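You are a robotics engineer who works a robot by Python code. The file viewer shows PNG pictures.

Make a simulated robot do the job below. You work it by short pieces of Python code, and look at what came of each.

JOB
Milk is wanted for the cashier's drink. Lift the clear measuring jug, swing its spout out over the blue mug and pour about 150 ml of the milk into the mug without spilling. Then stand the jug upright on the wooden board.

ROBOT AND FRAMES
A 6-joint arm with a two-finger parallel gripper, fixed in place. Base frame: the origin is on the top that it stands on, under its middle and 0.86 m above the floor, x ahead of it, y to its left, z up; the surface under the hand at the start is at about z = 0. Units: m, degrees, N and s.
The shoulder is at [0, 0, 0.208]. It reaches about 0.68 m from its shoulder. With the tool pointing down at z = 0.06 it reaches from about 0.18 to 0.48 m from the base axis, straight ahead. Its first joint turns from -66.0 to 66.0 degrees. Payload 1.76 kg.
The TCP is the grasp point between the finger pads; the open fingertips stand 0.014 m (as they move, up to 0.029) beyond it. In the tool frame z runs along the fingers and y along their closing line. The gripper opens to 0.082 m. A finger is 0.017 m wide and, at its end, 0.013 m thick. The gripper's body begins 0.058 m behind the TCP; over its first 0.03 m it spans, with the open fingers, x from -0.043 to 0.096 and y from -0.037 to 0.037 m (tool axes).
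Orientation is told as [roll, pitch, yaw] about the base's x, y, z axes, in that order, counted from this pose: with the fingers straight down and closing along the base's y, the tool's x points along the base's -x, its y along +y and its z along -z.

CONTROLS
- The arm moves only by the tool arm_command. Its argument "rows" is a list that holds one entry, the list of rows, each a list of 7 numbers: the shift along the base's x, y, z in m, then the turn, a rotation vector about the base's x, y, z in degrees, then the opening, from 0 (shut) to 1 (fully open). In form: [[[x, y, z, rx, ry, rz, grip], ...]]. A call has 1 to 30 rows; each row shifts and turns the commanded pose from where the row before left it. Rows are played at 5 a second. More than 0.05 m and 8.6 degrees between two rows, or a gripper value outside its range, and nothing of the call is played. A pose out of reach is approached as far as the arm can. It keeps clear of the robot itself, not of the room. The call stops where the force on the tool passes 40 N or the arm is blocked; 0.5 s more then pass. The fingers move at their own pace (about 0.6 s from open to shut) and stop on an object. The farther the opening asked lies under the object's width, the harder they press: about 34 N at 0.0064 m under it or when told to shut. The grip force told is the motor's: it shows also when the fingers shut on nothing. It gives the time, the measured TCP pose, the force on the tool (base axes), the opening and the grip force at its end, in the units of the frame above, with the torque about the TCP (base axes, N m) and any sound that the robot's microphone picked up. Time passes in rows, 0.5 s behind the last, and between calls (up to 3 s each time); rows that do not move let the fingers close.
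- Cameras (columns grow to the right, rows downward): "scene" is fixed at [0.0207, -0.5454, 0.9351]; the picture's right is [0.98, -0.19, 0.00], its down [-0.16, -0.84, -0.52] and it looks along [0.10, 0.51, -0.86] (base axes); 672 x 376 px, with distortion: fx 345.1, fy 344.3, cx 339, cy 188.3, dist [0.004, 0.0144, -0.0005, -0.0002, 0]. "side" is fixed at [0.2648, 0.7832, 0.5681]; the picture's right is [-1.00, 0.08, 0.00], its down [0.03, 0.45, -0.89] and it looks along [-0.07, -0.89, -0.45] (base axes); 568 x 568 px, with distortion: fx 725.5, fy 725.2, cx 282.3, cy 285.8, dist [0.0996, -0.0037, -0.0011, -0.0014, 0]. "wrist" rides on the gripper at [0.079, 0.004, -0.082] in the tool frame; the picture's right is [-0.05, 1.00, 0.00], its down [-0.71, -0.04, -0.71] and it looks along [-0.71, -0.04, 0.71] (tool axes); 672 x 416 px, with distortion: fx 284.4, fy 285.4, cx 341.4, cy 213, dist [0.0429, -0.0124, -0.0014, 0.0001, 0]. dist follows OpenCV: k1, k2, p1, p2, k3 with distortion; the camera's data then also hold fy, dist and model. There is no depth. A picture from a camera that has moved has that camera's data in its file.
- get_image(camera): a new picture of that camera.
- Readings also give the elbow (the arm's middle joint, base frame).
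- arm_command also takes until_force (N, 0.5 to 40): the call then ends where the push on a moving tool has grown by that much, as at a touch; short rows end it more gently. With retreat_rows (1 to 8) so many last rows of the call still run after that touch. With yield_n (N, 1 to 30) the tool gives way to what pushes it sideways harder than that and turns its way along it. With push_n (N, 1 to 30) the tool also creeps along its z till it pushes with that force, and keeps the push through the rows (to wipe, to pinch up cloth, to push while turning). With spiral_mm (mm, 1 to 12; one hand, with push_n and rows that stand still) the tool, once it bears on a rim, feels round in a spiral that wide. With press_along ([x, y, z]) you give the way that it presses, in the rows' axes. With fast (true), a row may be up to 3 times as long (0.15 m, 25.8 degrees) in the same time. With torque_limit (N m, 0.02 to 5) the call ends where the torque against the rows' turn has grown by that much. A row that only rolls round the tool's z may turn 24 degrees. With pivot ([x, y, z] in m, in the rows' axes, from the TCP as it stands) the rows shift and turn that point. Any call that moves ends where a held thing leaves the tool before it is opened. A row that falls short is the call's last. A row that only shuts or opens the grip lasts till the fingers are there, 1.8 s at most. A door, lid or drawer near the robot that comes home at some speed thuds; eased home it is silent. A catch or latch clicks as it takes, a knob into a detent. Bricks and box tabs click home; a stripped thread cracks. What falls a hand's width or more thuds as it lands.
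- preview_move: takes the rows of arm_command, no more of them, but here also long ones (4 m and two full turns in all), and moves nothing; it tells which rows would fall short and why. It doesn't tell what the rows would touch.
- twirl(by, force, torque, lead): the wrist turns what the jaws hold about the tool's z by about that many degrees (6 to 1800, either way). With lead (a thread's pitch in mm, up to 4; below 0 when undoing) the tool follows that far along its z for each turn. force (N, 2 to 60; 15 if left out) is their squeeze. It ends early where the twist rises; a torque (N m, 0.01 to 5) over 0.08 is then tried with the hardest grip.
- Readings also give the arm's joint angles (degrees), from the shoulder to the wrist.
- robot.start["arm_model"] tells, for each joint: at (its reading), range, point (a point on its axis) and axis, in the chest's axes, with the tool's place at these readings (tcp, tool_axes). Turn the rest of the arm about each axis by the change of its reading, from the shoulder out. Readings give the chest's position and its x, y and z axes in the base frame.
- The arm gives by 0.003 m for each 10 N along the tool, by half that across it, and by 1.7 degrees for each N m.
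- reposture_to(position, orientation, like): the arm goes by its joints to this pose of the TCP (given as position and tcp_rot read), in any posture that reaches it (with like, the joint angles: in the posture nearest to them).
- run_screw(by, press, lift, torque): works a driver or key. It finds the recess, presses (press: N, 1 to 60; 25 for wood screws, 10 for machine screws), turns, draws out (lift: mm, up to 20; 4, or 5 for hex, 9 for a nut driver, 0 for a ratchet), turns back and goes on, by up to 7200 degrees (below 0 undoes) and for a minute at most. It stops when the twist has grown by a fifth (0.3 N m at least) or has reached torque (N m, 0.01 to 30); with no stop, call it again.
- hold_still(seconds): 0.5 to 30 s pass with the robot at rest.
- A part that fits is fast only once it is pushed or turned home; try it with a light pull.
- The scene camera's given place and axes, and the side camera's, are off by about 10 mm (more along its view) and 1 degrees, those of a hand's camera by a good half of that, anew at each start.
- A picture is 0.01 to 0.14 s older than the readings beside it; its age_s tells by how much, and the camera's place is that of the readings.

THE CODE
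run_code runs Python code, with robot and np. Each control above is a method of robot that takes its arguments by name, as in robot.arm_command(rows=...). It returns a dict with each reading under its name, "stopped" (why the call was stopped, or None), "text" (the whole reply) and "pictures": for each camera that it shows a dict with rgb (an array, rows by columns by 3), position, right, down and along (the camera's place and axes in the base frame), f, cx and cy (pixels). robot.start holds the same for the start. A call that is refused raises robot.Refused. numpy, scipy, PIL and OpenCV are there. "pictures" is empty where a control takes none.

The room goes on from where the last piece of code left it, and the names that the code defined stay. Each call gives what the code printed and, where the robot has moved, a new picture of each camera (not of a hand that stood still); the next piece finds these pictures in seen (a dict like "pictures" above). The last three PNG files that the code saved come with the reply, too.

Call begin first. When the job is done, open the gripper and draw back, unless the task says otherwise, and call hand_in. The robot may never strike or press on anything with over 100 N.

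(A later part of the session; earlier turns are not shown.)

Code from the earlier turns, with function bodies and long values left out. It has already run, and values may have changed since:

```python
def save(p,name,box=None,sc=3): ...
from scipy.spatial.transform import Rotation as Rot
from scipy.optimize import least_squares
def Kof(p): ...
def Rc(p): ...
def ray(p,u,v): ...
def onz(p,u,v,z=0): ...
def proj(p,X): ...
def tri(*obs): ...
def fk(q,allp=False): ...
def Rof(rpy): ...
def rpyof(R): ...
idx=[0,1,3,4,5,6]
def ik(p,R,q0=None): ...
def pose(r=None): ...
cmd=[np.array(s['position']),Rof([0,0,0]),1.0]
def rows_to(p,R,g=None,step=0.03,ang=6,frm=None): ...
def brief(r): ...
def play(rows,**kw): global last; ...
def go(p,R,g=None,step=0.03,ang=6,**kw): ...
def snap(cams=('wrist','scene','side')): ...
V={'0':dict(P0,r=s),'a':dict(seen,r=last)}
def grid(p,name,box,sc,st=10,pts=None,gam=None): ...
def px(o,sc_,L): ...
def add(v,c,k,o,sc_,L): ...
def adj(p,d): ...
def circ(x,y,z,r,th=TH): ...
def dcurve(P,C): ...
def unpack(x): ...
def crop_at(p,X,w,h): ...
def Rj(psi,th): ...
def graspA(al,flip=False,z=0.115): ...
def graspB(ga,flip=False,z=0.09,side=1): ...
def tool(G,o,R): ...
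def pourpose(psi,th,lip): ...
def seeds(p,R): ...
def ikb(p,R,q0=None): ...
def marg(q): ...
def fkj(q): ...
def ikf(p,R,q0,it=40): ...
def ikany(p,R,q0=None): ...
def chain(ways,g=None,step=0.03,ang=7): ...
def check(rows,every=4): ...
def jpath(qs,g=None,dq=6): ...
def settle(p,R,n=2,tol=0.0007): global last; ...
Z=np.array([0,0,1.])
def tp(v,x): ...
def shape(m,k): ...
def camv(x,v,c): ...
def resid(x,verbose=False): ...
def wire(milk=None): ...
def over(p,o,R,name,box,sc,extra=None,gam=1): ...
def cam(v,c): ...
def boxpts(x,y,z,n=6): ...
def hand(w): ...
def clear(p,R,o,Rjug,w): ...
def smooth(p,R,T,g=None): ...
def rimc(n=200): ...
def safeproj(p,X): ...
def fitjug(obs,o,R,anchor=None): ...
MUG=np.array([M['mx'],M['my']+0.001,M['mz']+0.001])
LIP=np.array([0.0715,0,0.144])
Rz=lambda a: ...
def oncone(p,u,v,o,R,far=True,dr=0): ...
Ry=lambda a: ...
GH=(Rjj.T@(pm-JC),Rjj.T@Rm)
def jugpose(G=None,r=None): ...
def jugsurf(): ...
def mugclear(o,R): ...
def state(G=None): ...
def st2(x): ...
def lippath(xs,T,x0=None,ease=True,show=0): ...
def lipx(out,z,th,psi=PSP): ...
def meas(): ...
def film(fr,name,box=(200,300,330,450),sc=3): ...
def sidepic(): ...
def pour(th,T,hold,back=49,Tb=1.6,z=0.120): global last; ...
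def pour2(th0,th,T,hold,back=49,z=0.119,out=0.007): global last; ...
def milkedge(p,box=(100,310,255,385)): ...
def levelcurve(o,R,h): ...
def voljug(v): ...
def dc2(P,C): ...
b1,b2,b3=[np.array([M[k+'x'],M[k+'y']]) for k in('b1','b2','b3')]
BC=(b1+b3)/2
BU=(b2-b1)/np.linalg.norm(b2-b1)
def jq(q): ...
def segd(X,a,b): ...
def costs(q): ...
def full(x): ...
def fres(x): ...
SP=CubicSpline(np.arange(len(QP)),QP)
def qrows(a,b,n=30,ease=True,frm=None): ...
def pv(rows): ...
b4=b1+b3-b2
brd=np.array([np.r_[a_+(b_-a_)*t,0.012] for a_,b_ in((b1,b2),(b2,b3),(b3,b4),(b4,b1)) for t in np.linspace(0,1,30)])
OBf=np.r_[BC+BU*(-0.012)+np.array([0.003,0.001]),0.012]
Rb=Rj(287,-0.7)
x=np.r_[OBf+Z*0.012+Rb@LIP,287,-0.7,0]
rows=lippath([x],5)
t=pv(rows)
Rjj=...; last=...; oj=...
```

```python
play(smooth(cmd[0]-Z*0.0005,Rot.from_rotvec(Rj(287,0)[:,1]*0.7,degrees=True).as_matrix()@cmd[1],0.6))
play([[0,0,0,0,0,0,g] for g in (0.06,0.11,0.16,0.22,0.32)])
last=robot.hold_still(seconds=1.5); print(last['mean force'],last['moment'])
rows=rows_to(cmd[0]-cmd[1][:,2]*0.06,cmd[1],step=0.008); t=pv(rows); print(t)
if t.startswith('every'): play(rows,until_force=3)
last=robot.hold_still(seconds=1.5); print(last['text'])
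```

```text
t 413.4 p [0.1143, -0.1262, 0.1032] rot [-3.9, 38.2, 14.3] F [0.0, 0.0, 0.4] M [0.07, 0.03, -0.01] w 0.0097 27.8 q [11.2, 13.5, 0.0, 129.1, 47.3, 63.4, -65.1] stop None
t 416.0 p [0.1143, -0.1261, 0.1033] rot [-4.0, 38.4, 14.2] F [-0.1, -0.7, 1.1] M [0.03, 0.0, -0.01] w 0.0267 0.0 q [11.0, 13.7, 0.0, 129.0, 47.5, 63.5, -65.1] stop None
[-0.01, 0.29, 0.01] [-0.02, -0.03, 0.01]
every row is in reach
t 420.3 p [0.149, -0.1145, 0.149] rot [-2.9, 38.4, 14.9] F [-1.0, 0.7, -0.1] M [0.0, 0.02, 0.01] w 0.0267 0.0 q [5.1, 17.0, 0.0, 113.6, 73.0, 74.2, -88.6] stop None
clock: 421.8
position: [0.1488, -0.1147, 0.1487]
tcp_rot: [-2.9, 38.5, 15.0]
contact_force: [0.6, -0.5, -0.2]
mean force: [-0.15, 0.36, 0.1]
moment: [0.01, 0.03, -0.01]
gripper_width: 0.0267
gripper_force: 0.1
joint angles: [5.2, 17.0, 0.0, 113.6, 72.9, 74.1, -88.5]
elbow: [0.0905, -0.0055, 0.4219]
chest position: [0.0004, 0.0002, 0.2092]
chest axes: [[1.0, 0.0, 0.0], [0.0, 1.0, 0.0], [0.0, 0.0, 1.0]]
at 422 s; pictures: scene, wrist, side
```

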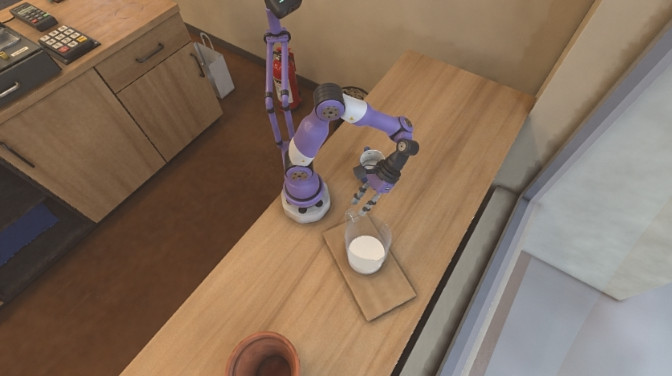

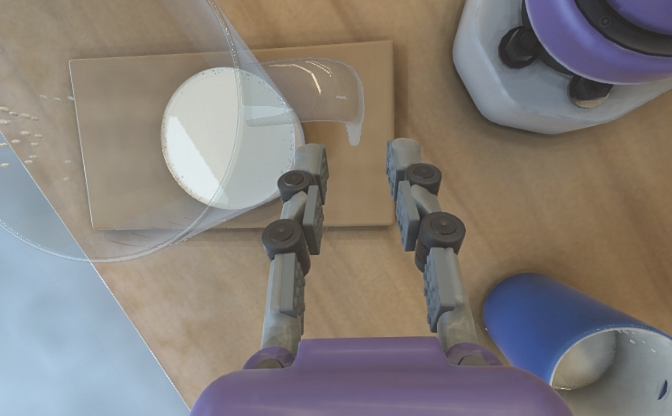

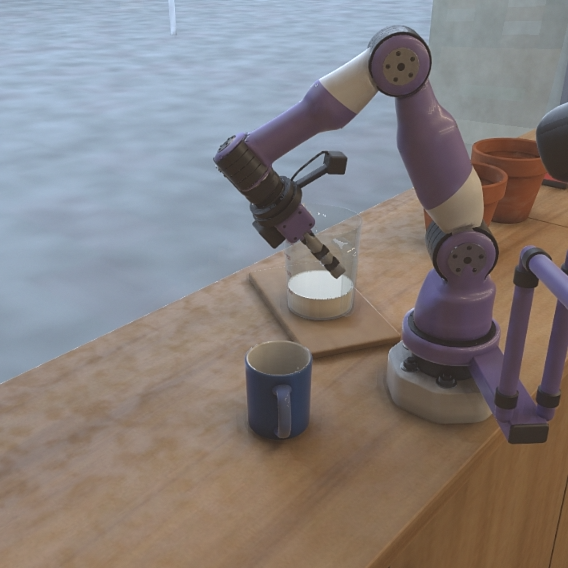

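```python
JB=np.array([0.140,-0.2205,0.014]); RB=Rj(287,0)
rows=jpath([[2,12,0,108,62,72,-78],[-6,0,0,102,30,74,-35],[-13,-17,0,108,0,82,13]],dq=3.5)
p,R=cmd[0].copy(),cmd[1].copy(); ok=True
for i,r_ in enumerate(rows):
    p=p+r_[:3];R=Rot.from_rotvec(r_[3:6],degrees=True).as_matrix()@R
    c=clear(p,R,JB,RB,0.027); mn=min(min(v) for v in c.values())
    if i<6 or i%5==0: print(i,p.round(3),mn)
    ok&=mn>=7
t=pv(rows[:30]); print(len(rows),t,ok)
if ok and t.startswith('every'):
    play(rows); go(cmd[0],cmd[1],g=1.0); last=robot.hold_still(seconds=2); V['end']=snap()
    grid(V['end']['wrist'],'a.png',(250,0,480,170),5)
    grid(V['end']['side'],'b.png',(170,190,400,460),4)
    grid(V['end']['scene'],'c.png',(300,130,440,330),5)
```

```text
0 [ 0.164 -0.113  0.153] 13
1 [ 0.178 -0.111  0.156] 17
2 [ 0.192 -0.109  0.16 ] 26
3 [ 0.206 -0.106  0.166] 36
4 [ 0.213 -0.101  0.168] 45
5 [ 0.22  -0.096  0.171] 53
10 [ 0.252 -0.066  0.19 ] 99
15 [ 0.275 -0.031  0.215] 147
20 [0.268 0.002 0.234] 174
25 [0.249 0.03  0.25 ] 192
30 [0.224 0.052 0.264] 199
31 every row is in reach True
t 428.8 p [0.2249, 0.0517, 0.2645] rot [1.5, -6.8, -0.1] F [0.6, -0.9, 0.4] M [-0.02, -0.01, -0.02] w 0.0267 0.0 q [-13.2, -16.9, 0.0, 107.6, 1.1, 82.3, 12.1] stop None
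t 430.0 p [0.2249, 0.0516, 0.2644] rot [1.5, -6.8, -0.1] F [-0.8, 0.3, -0.5] M [0.0, -0.04, 0.0] w 0.082 0.1 q [-13.1, -16.8, 0.0, 107.6, 0.9, 82.3, 12.2] stop None
at 432 s; pictures: scene, wrist, side, a.png, b.png, c.png
```

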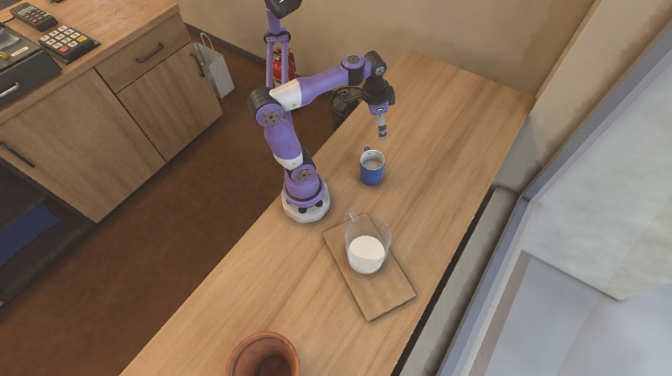

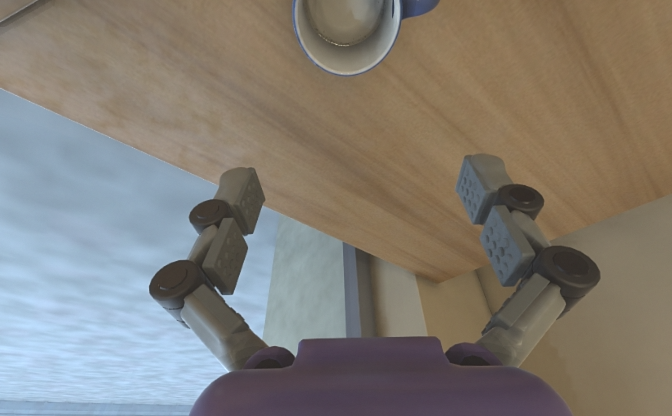

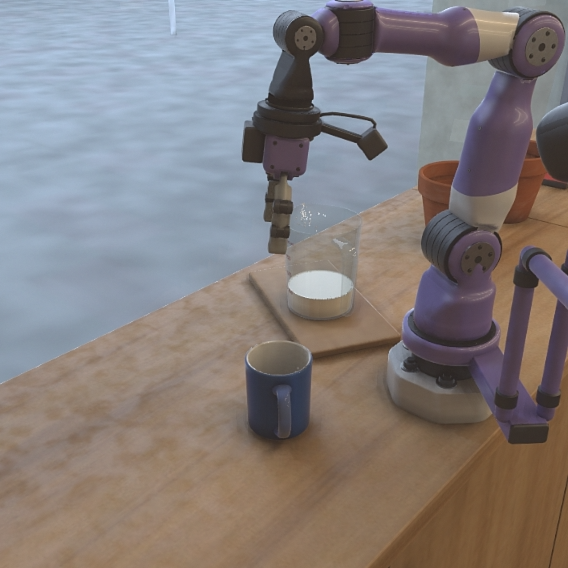

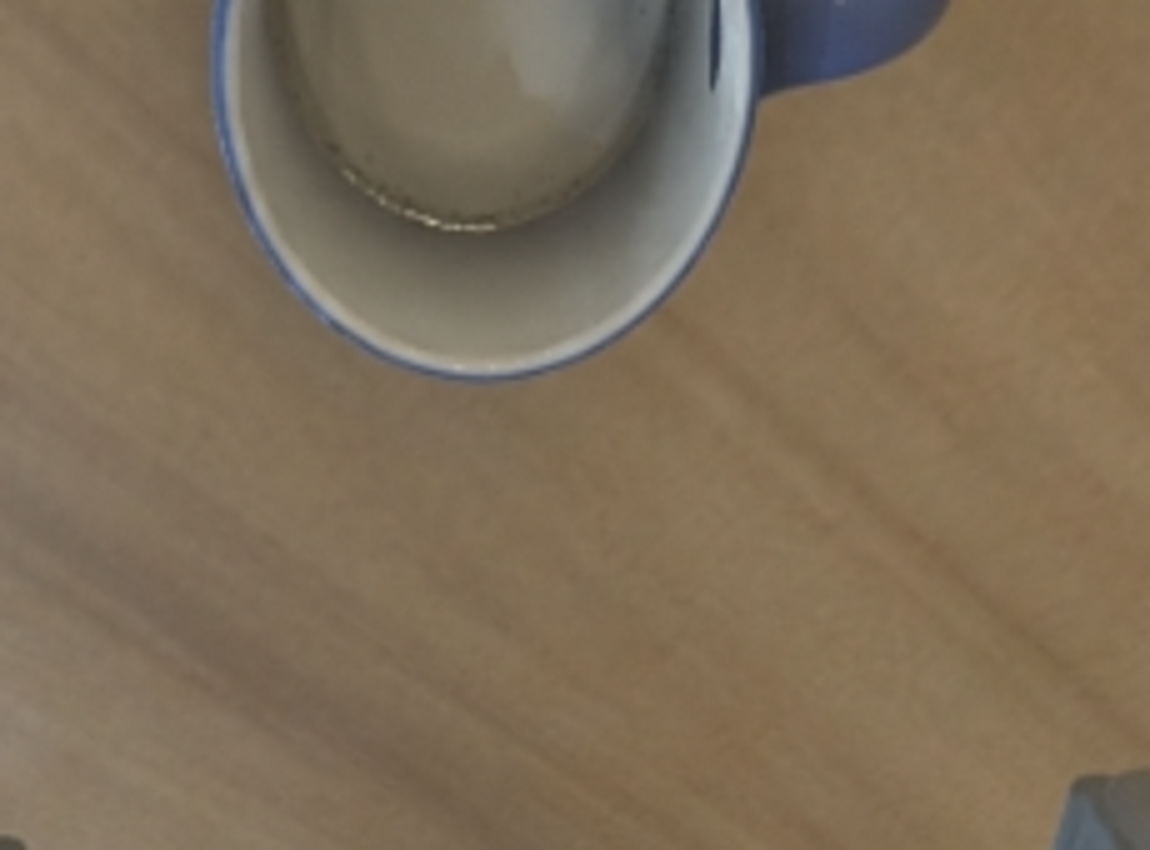

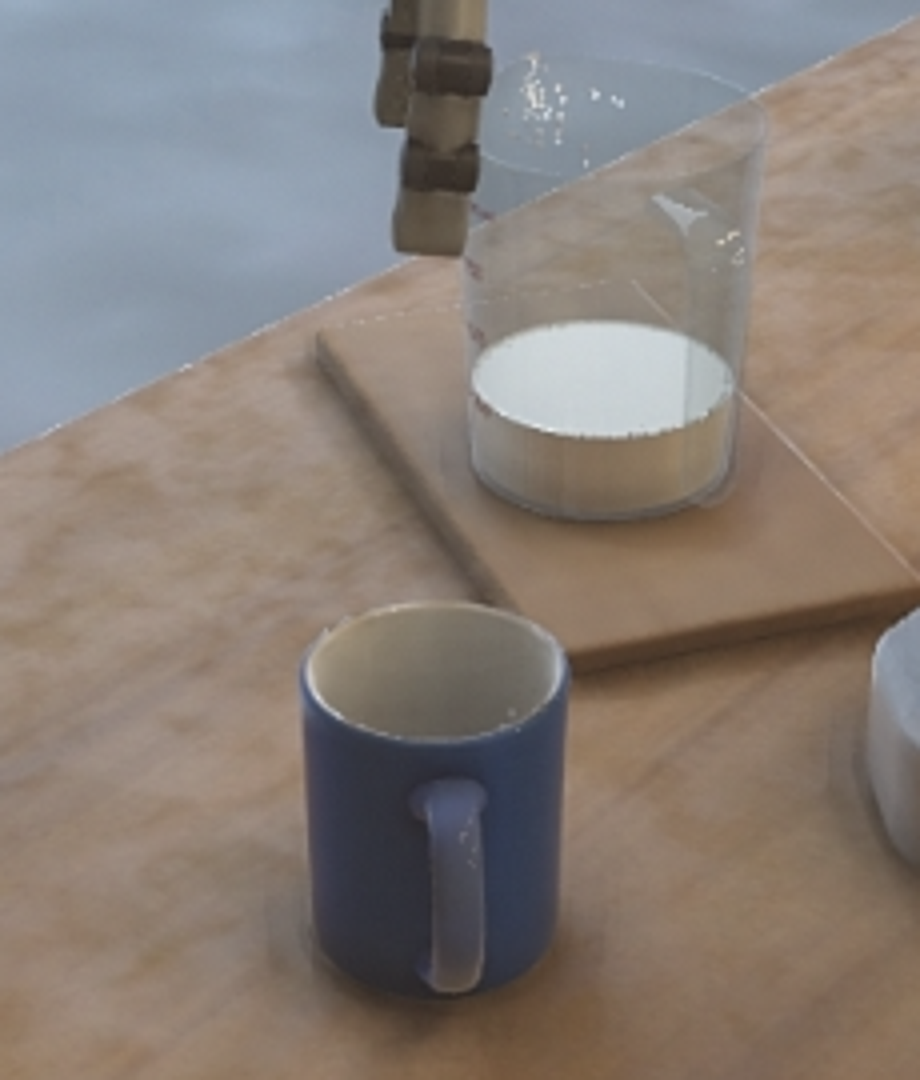

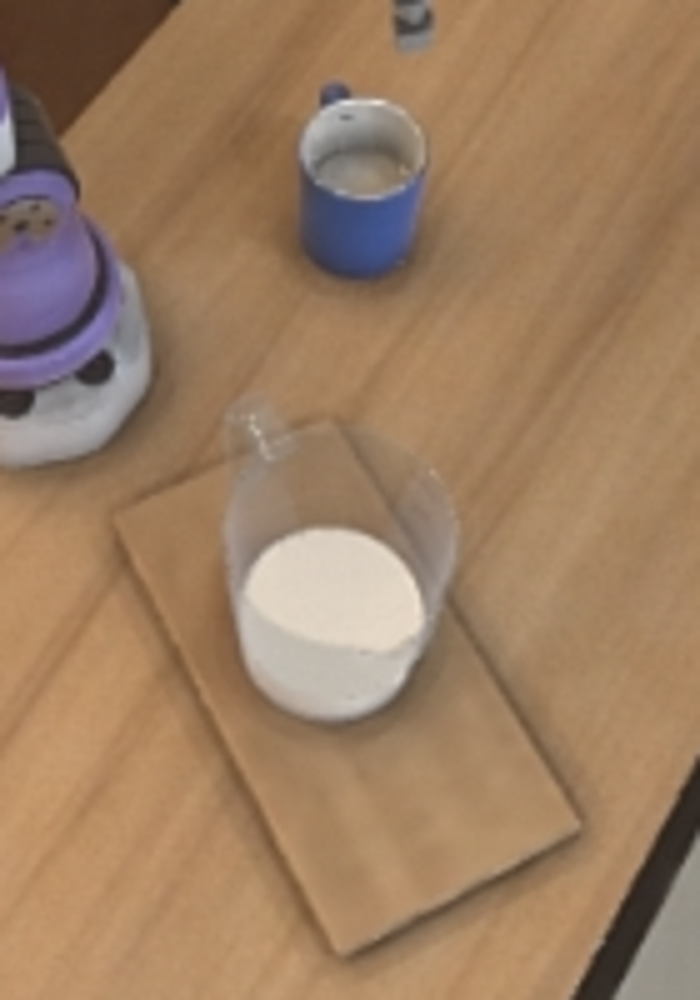

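```python
def muglevel(c,rim,liq):
    f=lambda x: np.r_[dc2(rim,safeproj(c,circ(x[0],x[1],MUG[2],0.0401)[::3])),dc2(liq,safeproj(c,circ(x[0],x[1],x[2],0.0335+0.002*x[2]/0.096)[::3]))]
    r=least_squares(f,[MUG[0],MUG[1],0.03],x_scale=.001); return r.x,np.abs(r.fun).max()
a=muglevel(cam('d','wrist'),px((290,0),6,[(104,340),(135,490),(230,620),(400,684),(570,635),(690,490),(734,310)]),px((290,0),6,[(192,200),(240,340),(390,420),(540,345),(612,170)]))
b=muglevel(cam('end','wrist'),px((250,0),5,[(210,40),(240,205),(330,330),(480,383),(630,333),(725,205),(763,50)]),px((250,0),5,[(268,20),(330,165),(470,235),(610,165),(680,10)]))
print(a,b,'rise ml',np.pi*3.42**2*(b[0][2]-a[0][2])*100)
```

```text
(array([0.2224, 0.0535, 0.0118]), np.float64(0.7462703144169266)) (array([0.221 , 0.0527, 0.0522]), np.float64(0.7797063912690629)) rise ml 148.4425049805018
at 432 s; pictures: none, as the robot has not moved
```

Request:
hand_in()

```text
Handed in.
```

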